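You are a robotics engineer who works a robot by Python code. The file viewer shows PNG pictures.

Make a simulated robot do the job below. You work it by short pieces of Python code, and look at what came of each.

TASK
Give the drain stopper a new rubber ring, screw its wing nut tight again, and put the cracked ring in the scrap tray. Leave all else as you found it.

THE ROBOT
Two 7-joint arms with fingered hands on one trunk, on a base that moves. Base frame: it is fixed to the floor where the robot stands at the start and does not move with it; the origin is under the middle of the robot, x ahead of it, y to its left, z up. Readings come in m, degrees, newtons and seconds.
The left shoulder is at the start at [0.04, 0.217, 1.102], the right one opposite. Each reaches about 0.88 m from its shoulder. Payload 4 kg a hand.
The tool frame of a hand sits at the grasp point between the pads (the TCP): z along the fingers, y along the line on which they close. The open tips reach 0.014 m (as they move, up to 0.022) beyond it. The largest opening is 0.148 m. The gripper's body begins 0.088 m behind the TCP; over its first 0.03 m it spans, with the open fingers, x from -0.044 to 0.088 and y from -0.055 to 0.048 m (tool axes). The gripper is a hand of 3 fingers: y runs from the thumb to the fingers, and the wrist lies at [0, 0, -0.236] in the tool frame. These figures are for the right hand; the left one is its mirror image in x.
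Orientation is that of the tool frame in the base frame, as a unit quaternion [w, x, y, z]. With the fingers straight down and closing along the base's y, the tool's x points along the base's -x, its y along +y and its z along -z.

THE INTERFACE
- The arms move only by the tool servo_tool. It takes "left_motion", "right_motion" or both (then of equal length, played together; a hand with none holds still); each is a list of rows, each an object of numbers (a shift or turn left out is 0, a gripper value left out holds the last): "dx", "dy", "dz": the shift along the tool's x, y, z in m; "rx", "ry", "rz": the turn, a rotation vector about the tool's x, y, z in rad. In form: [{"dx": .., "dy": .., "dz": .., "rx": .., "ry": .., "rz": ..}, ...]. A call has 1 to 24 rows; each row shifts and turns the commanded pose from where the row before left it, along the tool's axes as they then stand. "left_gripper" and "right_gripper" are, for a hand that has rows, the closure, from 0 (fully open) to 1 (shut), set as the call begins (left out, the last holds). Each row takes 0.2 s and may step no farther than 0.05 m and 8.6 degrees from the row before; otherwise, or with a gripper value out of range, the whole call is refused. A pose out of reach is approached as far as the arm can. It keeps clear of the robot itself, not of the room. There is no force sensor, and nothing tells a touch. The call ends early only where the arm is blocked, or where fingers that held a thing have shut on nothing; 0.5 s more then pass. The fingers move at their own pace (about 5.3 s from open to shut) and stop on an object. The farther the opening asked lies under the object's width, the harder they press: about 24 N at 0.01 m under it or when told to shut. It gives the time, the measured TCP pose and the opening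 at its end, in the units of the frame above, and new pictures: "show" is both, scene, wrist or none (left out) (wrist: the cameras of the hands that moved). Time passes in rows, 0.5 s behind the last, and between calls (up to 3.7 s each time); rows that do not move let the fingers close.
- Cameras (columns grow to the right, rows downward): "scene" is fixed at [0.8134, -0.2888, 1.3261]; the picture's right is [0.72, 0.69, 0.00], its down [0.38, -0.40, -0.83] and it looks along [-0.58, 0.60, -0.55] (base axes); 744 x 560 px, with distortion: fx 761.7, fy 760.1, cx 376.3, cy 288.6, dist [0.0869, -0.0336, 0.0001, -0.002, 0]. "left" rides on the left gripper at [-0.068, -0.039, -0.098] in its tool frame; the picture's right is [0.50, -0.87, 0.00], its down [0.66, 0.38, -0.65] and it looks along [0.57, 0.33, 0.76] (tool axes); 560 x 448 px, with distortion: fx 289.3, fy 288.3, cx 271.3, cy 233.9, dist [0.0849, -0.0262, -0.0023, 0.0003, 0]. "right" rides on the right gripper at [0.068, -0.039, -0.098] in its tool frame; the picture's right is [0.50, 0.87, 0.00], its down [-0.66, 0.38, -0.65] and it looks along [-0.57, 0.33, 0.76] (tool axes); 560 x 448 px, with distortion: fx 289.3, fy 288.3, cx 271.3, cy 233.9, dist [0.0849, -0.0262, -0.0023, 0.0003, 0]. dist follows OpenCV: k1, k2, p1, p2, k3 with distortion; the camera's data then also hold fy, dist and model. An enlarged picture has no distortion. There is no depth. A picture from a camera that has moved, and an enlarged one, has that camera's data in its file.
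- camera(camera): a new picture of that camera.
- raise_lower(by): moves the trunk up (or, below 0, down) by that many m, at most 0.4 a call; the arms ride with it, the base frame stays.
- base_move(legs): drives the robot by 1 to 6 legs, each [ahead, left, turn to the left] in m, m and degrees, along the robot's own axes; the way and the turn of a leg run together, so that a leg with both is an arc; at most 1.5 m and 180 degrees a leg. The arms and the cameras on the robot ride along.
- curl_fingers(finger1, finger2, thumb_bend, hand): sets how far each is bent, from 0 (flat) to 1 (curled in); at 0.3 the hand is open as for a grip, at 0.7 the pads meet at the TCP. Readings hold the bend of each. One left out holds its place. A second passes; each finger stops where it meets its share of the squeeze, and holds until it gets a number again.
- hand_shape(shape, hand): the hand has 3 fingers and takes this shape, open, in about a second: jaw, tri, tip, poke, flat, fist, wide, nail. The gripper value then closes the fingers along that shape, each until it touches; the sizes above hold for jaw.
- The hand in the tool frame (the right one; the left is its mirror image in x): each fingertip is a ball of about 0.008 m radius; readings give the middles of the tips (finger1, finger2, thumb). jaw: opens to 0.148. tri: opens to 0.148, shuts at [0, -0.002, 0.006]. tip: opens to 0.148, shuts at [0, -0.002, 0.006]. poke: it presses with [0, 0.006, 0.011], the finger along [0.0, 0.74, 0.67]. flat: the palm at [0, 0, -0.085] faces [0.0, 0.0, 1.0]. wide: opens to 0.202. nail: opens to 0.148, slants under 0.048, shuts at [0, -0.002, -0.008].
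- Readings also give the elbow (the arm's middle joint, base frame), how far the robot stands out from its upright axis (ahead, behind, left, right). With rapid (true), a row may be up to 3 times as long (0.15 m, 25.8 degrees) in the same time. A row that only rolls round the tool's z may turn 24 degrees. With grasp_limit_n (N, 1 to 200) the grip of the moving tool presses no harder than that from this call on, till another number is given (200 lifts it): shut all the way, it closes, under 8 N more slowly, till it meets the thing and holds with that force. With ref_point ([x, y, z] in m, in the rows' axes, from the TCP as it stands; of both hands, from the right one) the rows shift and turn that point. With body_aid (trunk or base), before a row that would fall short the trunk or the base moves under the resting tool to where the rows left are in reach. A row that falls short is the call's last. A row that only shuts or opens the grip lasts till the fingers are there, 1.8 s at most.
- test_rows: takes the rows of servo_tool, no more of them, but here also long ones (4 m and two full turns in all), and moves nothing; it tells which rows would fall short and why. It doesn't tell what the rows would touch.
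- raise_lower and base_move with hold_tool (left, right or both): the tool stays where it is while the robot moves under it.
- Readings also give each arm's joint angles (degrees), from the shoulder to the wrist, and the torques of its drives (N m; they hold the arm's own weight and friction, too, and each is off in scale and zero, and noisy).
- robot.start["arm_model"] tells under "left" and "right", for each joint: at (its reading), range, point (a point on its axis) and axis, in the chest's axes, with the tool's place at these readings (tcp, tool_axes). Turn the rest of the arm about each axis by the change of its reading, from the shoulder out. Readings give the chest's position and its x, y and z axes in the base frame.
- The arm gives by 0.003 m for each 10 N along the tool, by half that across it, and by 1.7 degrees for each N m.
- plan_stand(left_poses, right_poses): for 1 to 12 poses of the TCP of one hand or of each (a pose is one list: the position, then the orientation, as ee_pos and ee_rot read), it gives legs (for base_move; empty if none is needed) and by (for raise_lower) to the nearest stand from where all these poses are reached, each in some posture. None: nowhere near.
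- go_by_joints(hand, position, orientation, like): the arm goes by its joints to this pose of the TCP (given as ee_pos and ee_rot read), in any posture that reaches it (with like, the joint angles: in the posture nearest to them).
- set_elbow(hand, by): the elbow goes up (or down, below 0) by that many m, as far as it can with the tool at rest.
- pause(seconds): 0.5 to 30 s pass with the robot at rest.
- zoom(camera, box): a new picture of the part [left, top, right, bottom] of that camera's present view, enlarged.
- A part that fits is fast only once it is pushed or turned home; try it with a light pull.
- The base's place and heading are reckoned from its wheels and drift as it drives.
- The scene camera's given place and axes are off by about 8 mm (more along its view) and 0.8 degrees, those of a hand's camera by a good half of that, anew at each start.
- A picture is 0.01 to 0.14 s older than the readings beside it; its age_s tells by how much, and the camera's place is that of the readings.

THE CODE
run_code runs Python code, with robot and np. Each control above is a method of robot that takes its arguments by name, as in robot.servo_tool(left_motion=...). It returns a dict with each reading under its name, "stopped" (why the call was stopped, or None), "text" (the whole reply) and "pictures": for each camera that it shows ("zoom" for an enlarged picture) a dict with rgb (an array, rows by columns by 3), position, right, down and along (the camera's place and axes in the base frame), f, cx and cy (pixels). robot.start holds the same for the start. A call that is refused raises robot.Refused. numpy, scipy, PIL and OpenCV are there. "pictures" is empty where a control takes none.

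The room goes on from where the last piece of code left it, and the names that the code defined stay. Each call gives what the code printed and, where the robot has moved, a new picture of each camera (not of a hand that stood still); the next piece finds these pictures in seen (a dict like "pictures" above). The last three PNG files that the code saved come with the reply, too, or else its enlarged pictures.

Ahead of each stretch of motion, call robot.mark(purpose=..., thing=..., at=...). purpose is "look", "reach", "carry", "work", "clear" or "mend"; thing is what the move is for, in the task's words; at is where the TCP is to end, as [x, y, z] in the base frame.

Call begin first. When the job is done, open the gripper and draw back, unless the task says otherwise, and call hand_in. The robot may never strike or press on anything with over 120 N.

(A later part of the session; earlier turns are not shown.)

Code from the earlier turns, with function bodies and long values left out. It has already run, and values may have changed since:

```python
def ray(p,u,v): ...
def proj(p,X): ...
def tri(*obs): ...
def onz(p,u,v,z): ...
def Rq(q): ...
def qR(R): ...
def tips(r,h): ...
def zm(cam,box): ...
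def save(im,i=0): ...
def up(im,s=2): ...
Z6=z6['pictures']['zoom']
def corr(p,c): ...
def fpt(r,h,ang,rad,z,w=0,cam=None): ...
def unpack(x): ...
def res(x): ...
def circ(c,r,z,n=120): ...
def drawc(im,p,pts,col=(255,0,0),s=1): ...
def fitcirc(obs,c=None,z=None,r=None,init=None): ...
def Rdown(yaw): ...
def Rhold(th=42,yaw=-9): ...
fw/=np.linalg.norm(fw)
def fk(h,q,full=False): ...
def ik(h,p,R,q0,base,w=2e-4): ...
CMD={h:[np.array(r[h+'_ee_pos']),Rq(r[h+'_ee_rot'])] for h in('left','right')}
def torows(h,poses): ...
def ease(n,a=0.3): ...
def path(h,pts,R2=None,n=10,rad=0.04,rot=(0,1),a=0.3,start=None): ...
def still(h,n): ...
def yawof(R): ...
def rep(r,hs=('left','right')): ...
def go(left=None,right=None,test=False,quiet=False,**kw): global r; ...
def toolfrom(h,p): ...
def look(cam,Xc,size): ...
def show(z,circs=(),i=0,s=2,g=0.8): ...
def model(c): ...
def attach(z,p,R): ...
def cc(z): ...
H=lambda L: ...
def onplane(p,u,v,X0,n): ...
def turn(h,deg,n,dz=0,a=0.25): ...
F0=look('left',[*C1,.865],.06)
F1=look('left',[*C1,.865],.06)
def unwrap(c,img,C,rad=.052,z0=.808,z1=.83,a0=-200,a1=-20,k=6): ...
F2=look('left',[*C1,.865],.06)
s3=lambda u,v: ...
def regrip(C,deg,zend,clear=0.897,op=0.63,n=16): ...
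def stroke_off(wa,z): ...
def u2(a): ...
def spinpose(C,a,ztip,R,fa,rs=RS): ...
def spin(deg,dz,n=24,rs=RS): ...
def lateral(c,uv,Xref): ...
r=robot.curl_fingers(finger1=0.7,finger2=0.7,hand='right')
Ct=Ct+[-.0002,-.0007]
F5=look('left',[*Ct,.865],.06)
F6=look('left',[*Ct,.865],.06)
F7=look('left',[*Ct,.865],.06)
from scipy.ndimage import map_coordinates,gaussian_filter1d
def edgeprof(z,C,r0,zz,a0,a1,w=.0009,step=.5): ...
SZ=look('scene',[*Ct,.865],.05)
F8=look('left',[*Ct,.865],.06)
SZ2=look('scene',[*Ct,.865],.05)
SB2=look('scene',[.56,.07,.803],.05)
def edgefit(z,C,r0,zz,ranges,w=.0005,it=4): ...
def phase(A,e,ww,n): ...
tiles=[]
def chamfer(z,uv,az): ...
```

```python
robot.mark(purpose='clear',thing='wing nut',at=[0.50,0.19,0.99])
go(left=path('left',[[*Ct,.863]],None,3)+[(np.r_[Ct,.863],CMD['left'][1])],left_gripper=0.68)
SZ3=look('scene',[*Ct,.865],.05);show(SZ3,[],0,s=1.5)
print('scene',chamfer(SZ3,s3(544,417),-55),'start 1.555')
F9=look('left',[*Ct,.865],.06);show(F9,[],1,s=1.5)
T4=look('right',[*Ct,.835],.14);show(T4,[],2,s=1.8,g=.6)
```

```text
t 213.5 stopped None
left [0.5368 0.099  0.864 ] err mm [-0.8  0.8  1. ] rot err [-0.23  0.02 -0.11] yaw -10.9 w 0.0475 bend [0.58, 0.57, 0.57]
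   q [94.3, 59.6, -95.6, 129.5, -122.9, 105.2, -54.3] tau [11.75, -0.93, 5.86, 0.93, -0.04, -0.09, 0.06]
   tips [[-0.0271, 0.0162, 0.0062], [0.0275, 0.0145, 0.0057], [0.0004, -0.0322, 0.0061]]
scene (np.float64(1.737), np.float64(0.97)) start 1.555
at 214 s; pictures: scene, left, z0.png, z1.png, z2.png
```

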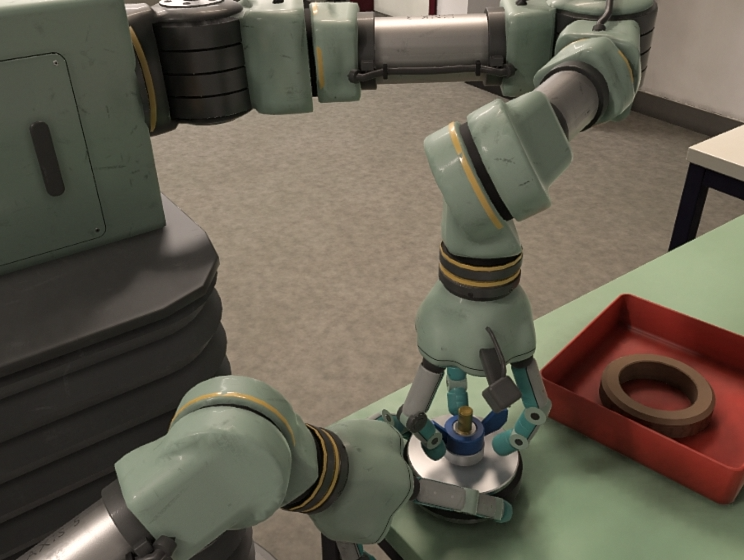

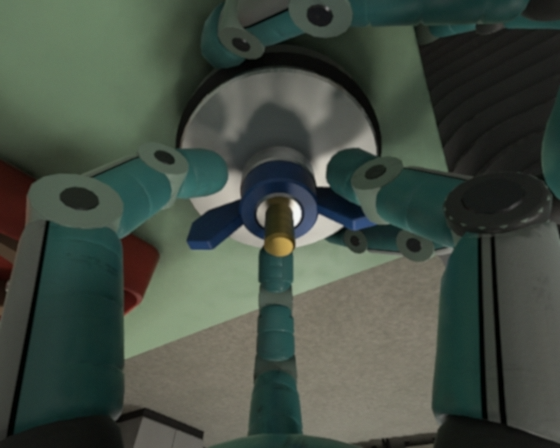

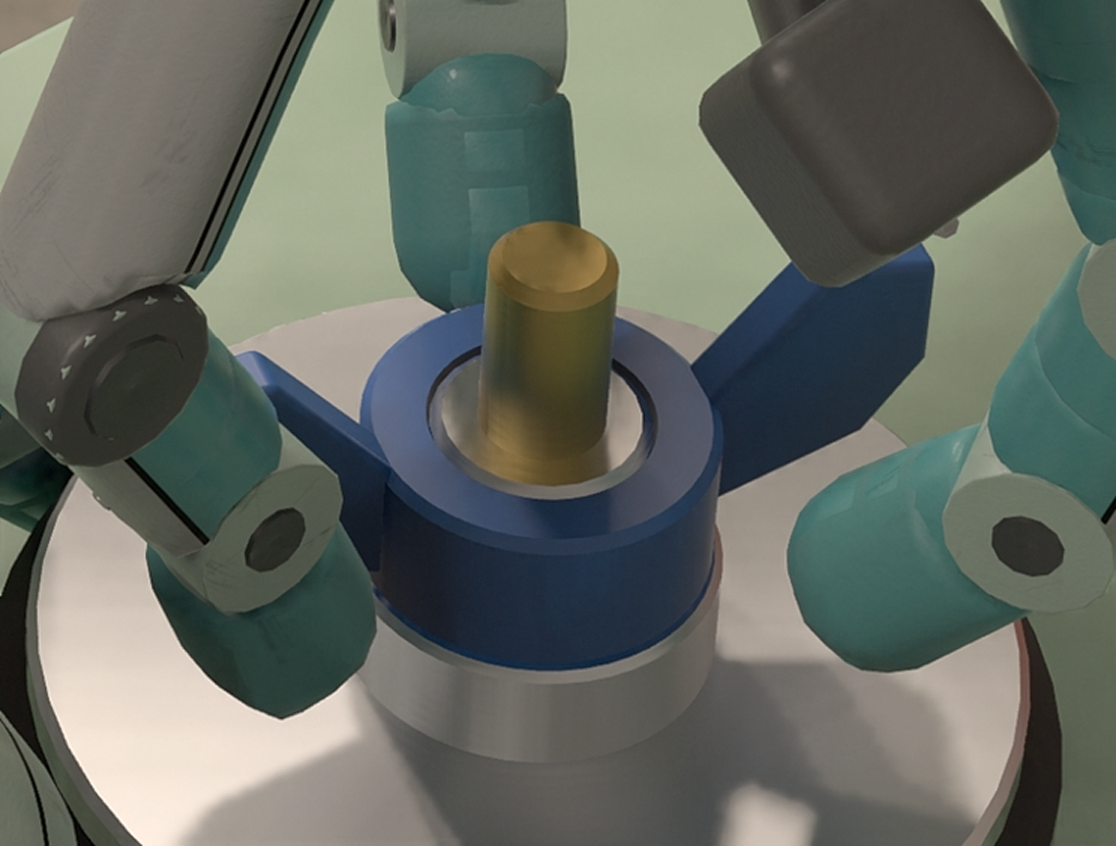

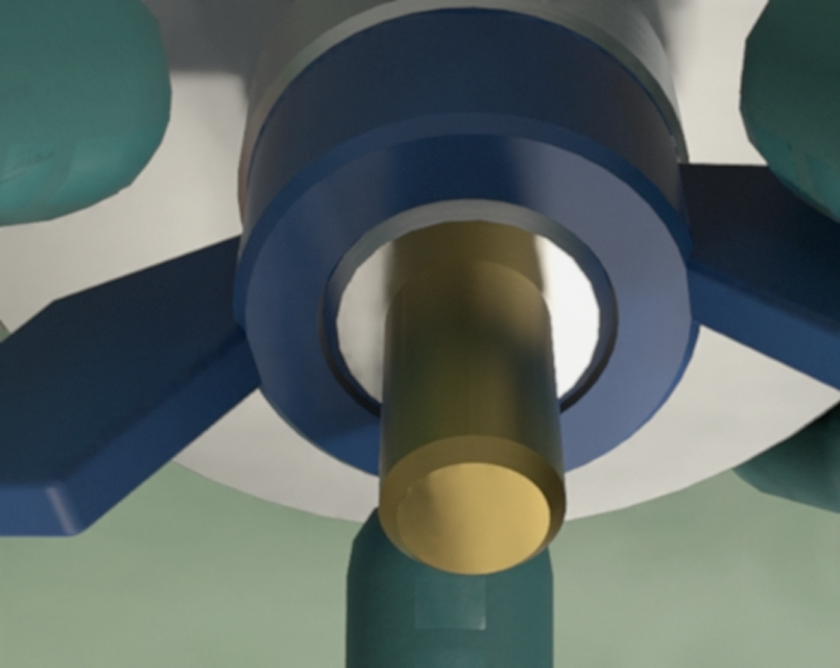

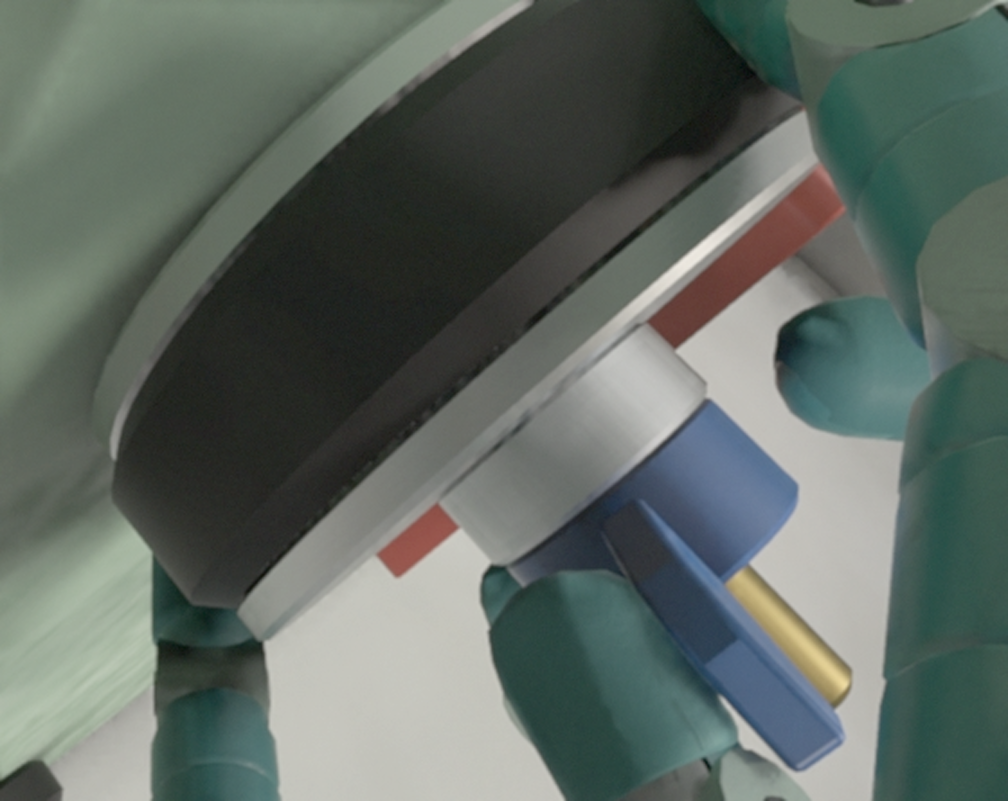

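```python
r=robot.curl_fingers(finger1=0.3,finger2=0.3,hand='right')
p=CMD['right'][0].copy();pA=p-0.026*fw+[0,0,.012];pB=p-0.05*fw+[0,0,.18]
robot.mark(purpose='clear',thing='drain stopper',at=[0.50,0.23,1.04])
go(left=path('left',[[*Ct,.915]],None,5),right=path('right',[pA],None,5),quiet=True)
pl=path('left',[[.50,.23,1.04]],None,17);pr=path('right',[pB],None,17)
go(left=pl,right=pr,test=True)
go(left=pl,right=pr,left_gripper=0.0);print(r['right_elbow'])
Y1=look('scene',[*Ct,.84],.15);show(Y1,[],0,s=1.5,g=.7)
Y2=look('right',[.85,.12,.81],.5);show(Y2,[([.965,.16],.036,.825)],1,s=1.5)
SZ4=look('scene',[*Ct,.865],.05);uv=proj(cc(SZ4),[.5365,.0977,.865])[0];print(chamfer(SZ4,s3(544,417),-55));show(SZ4,[],2,s=1.5)
```

```text
every row is in reach
left fingertips at the last pose, as now bent (base frame): [[0.528, 0.241, 1.034], [0.474, 0.25, 1.034], [0.493, 0.199, 1.034]]
right fingertips at the last pose, as now bent (base frame): [[0.456, 0.057, 1.009], [0.599, 0.033, 1.009], [0.516, -0.038, 0.918]]
t 220.4 stopped None
left [0.5002 0.2311 1.0414] err mm [0.2 1.1 1.4] rot err [-0.34  0.03  0.02] yaw -10.8 w 0.1469 bend [0.3, 0.3, 0.31]
   q [130.0, 77.2, -98.3, 122.6, -121.3, 143.0, -97.7] tau [7.88, -8.42, 5.01, -1.64, -0.08, 0.04, -0.01]
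   tips [[-0.0712, 0.0411, 0.006], [0.0717, 0.0404, 0.0066], [0.0006, -0.082, 0.0053]]
right [0.5247 0.0134 0.9822] err mm [0.3 1.7 1. ] rot err [-0.32 -0.29  0.23] yaw -8.4 w 0.1269 bend [0.3, 0.3, 0.3]
   q [71.6, 6.4, -59.7, 113.8, -131.4, 90.7, 160.9] tau [18.31, -2.58, 7.62, 0.48, 0.09, -0.34, 0.21]
   tips [[0.071, 0.0412, 0.0061], [-0.0711, 0.0408, 0.0061], [0.0005, -0.0817, 0.0062]]
[0.463, -0.3942, 0.9996]
(np.float64(1.65), np.float64(0.97))
at 220 s; pictures: scene, right, left, z0.png, z1.png, z2.png
```

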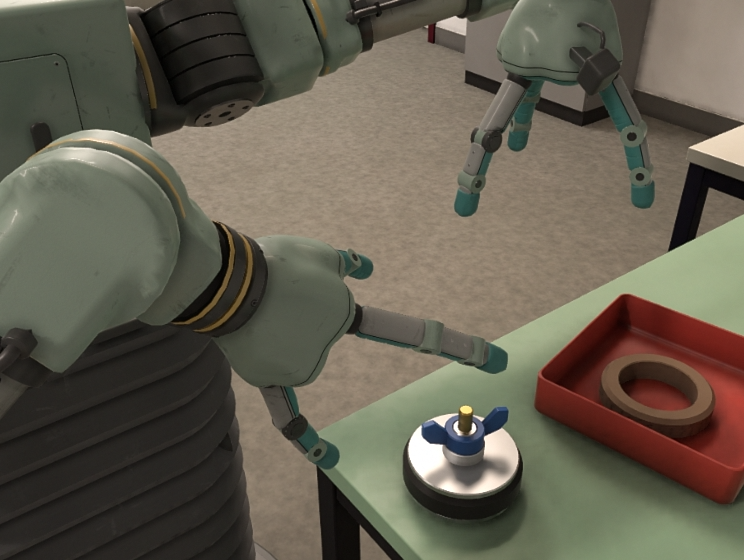

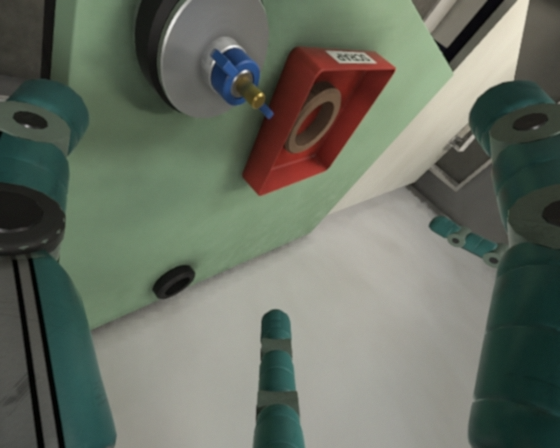

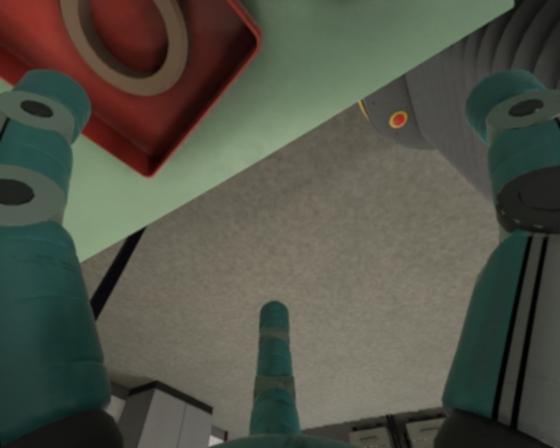

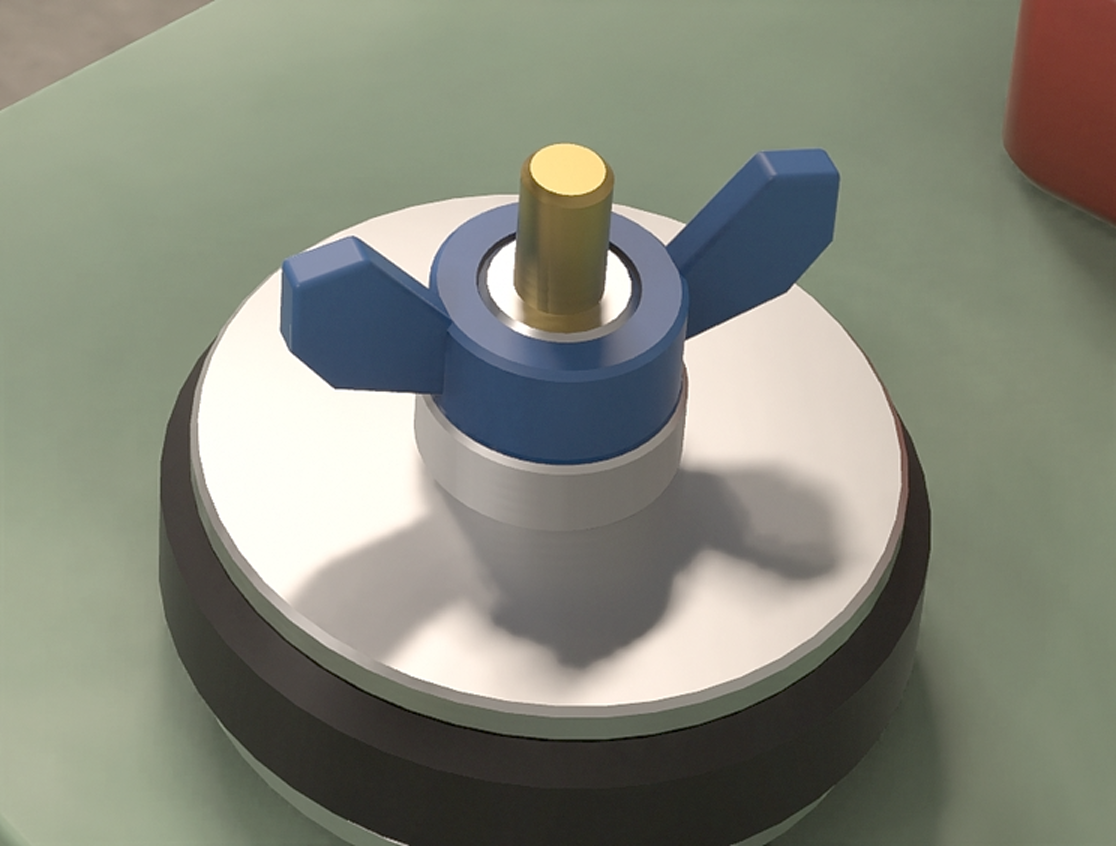

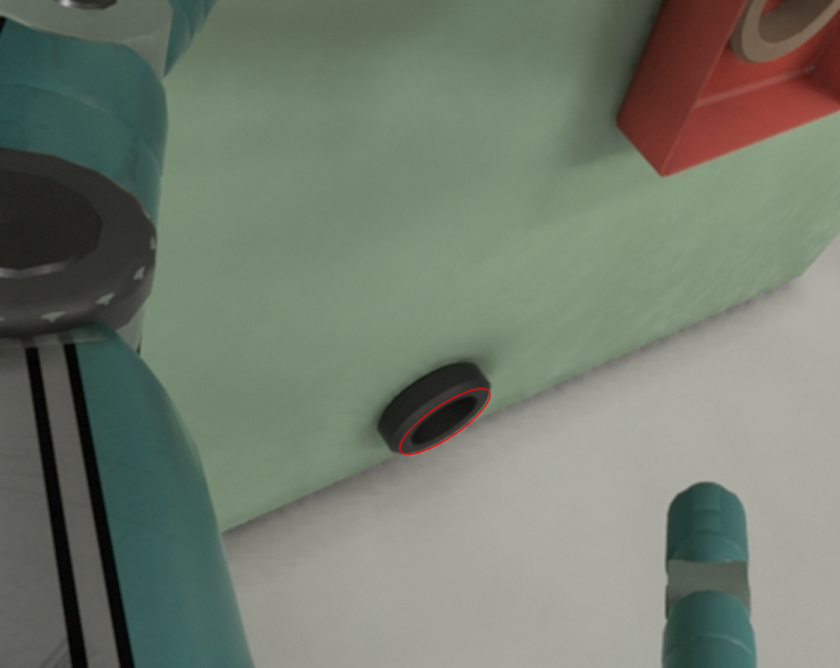

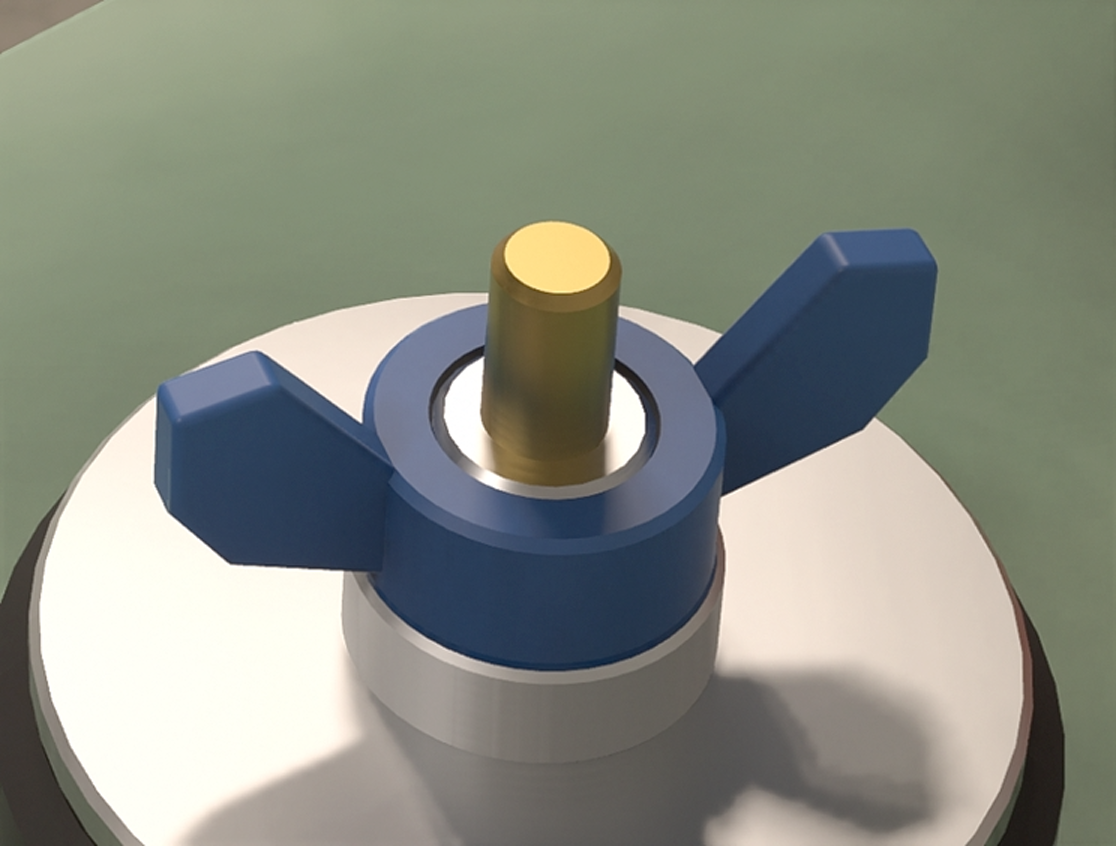

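Request:
hand_in()

```text
Handed in.
```

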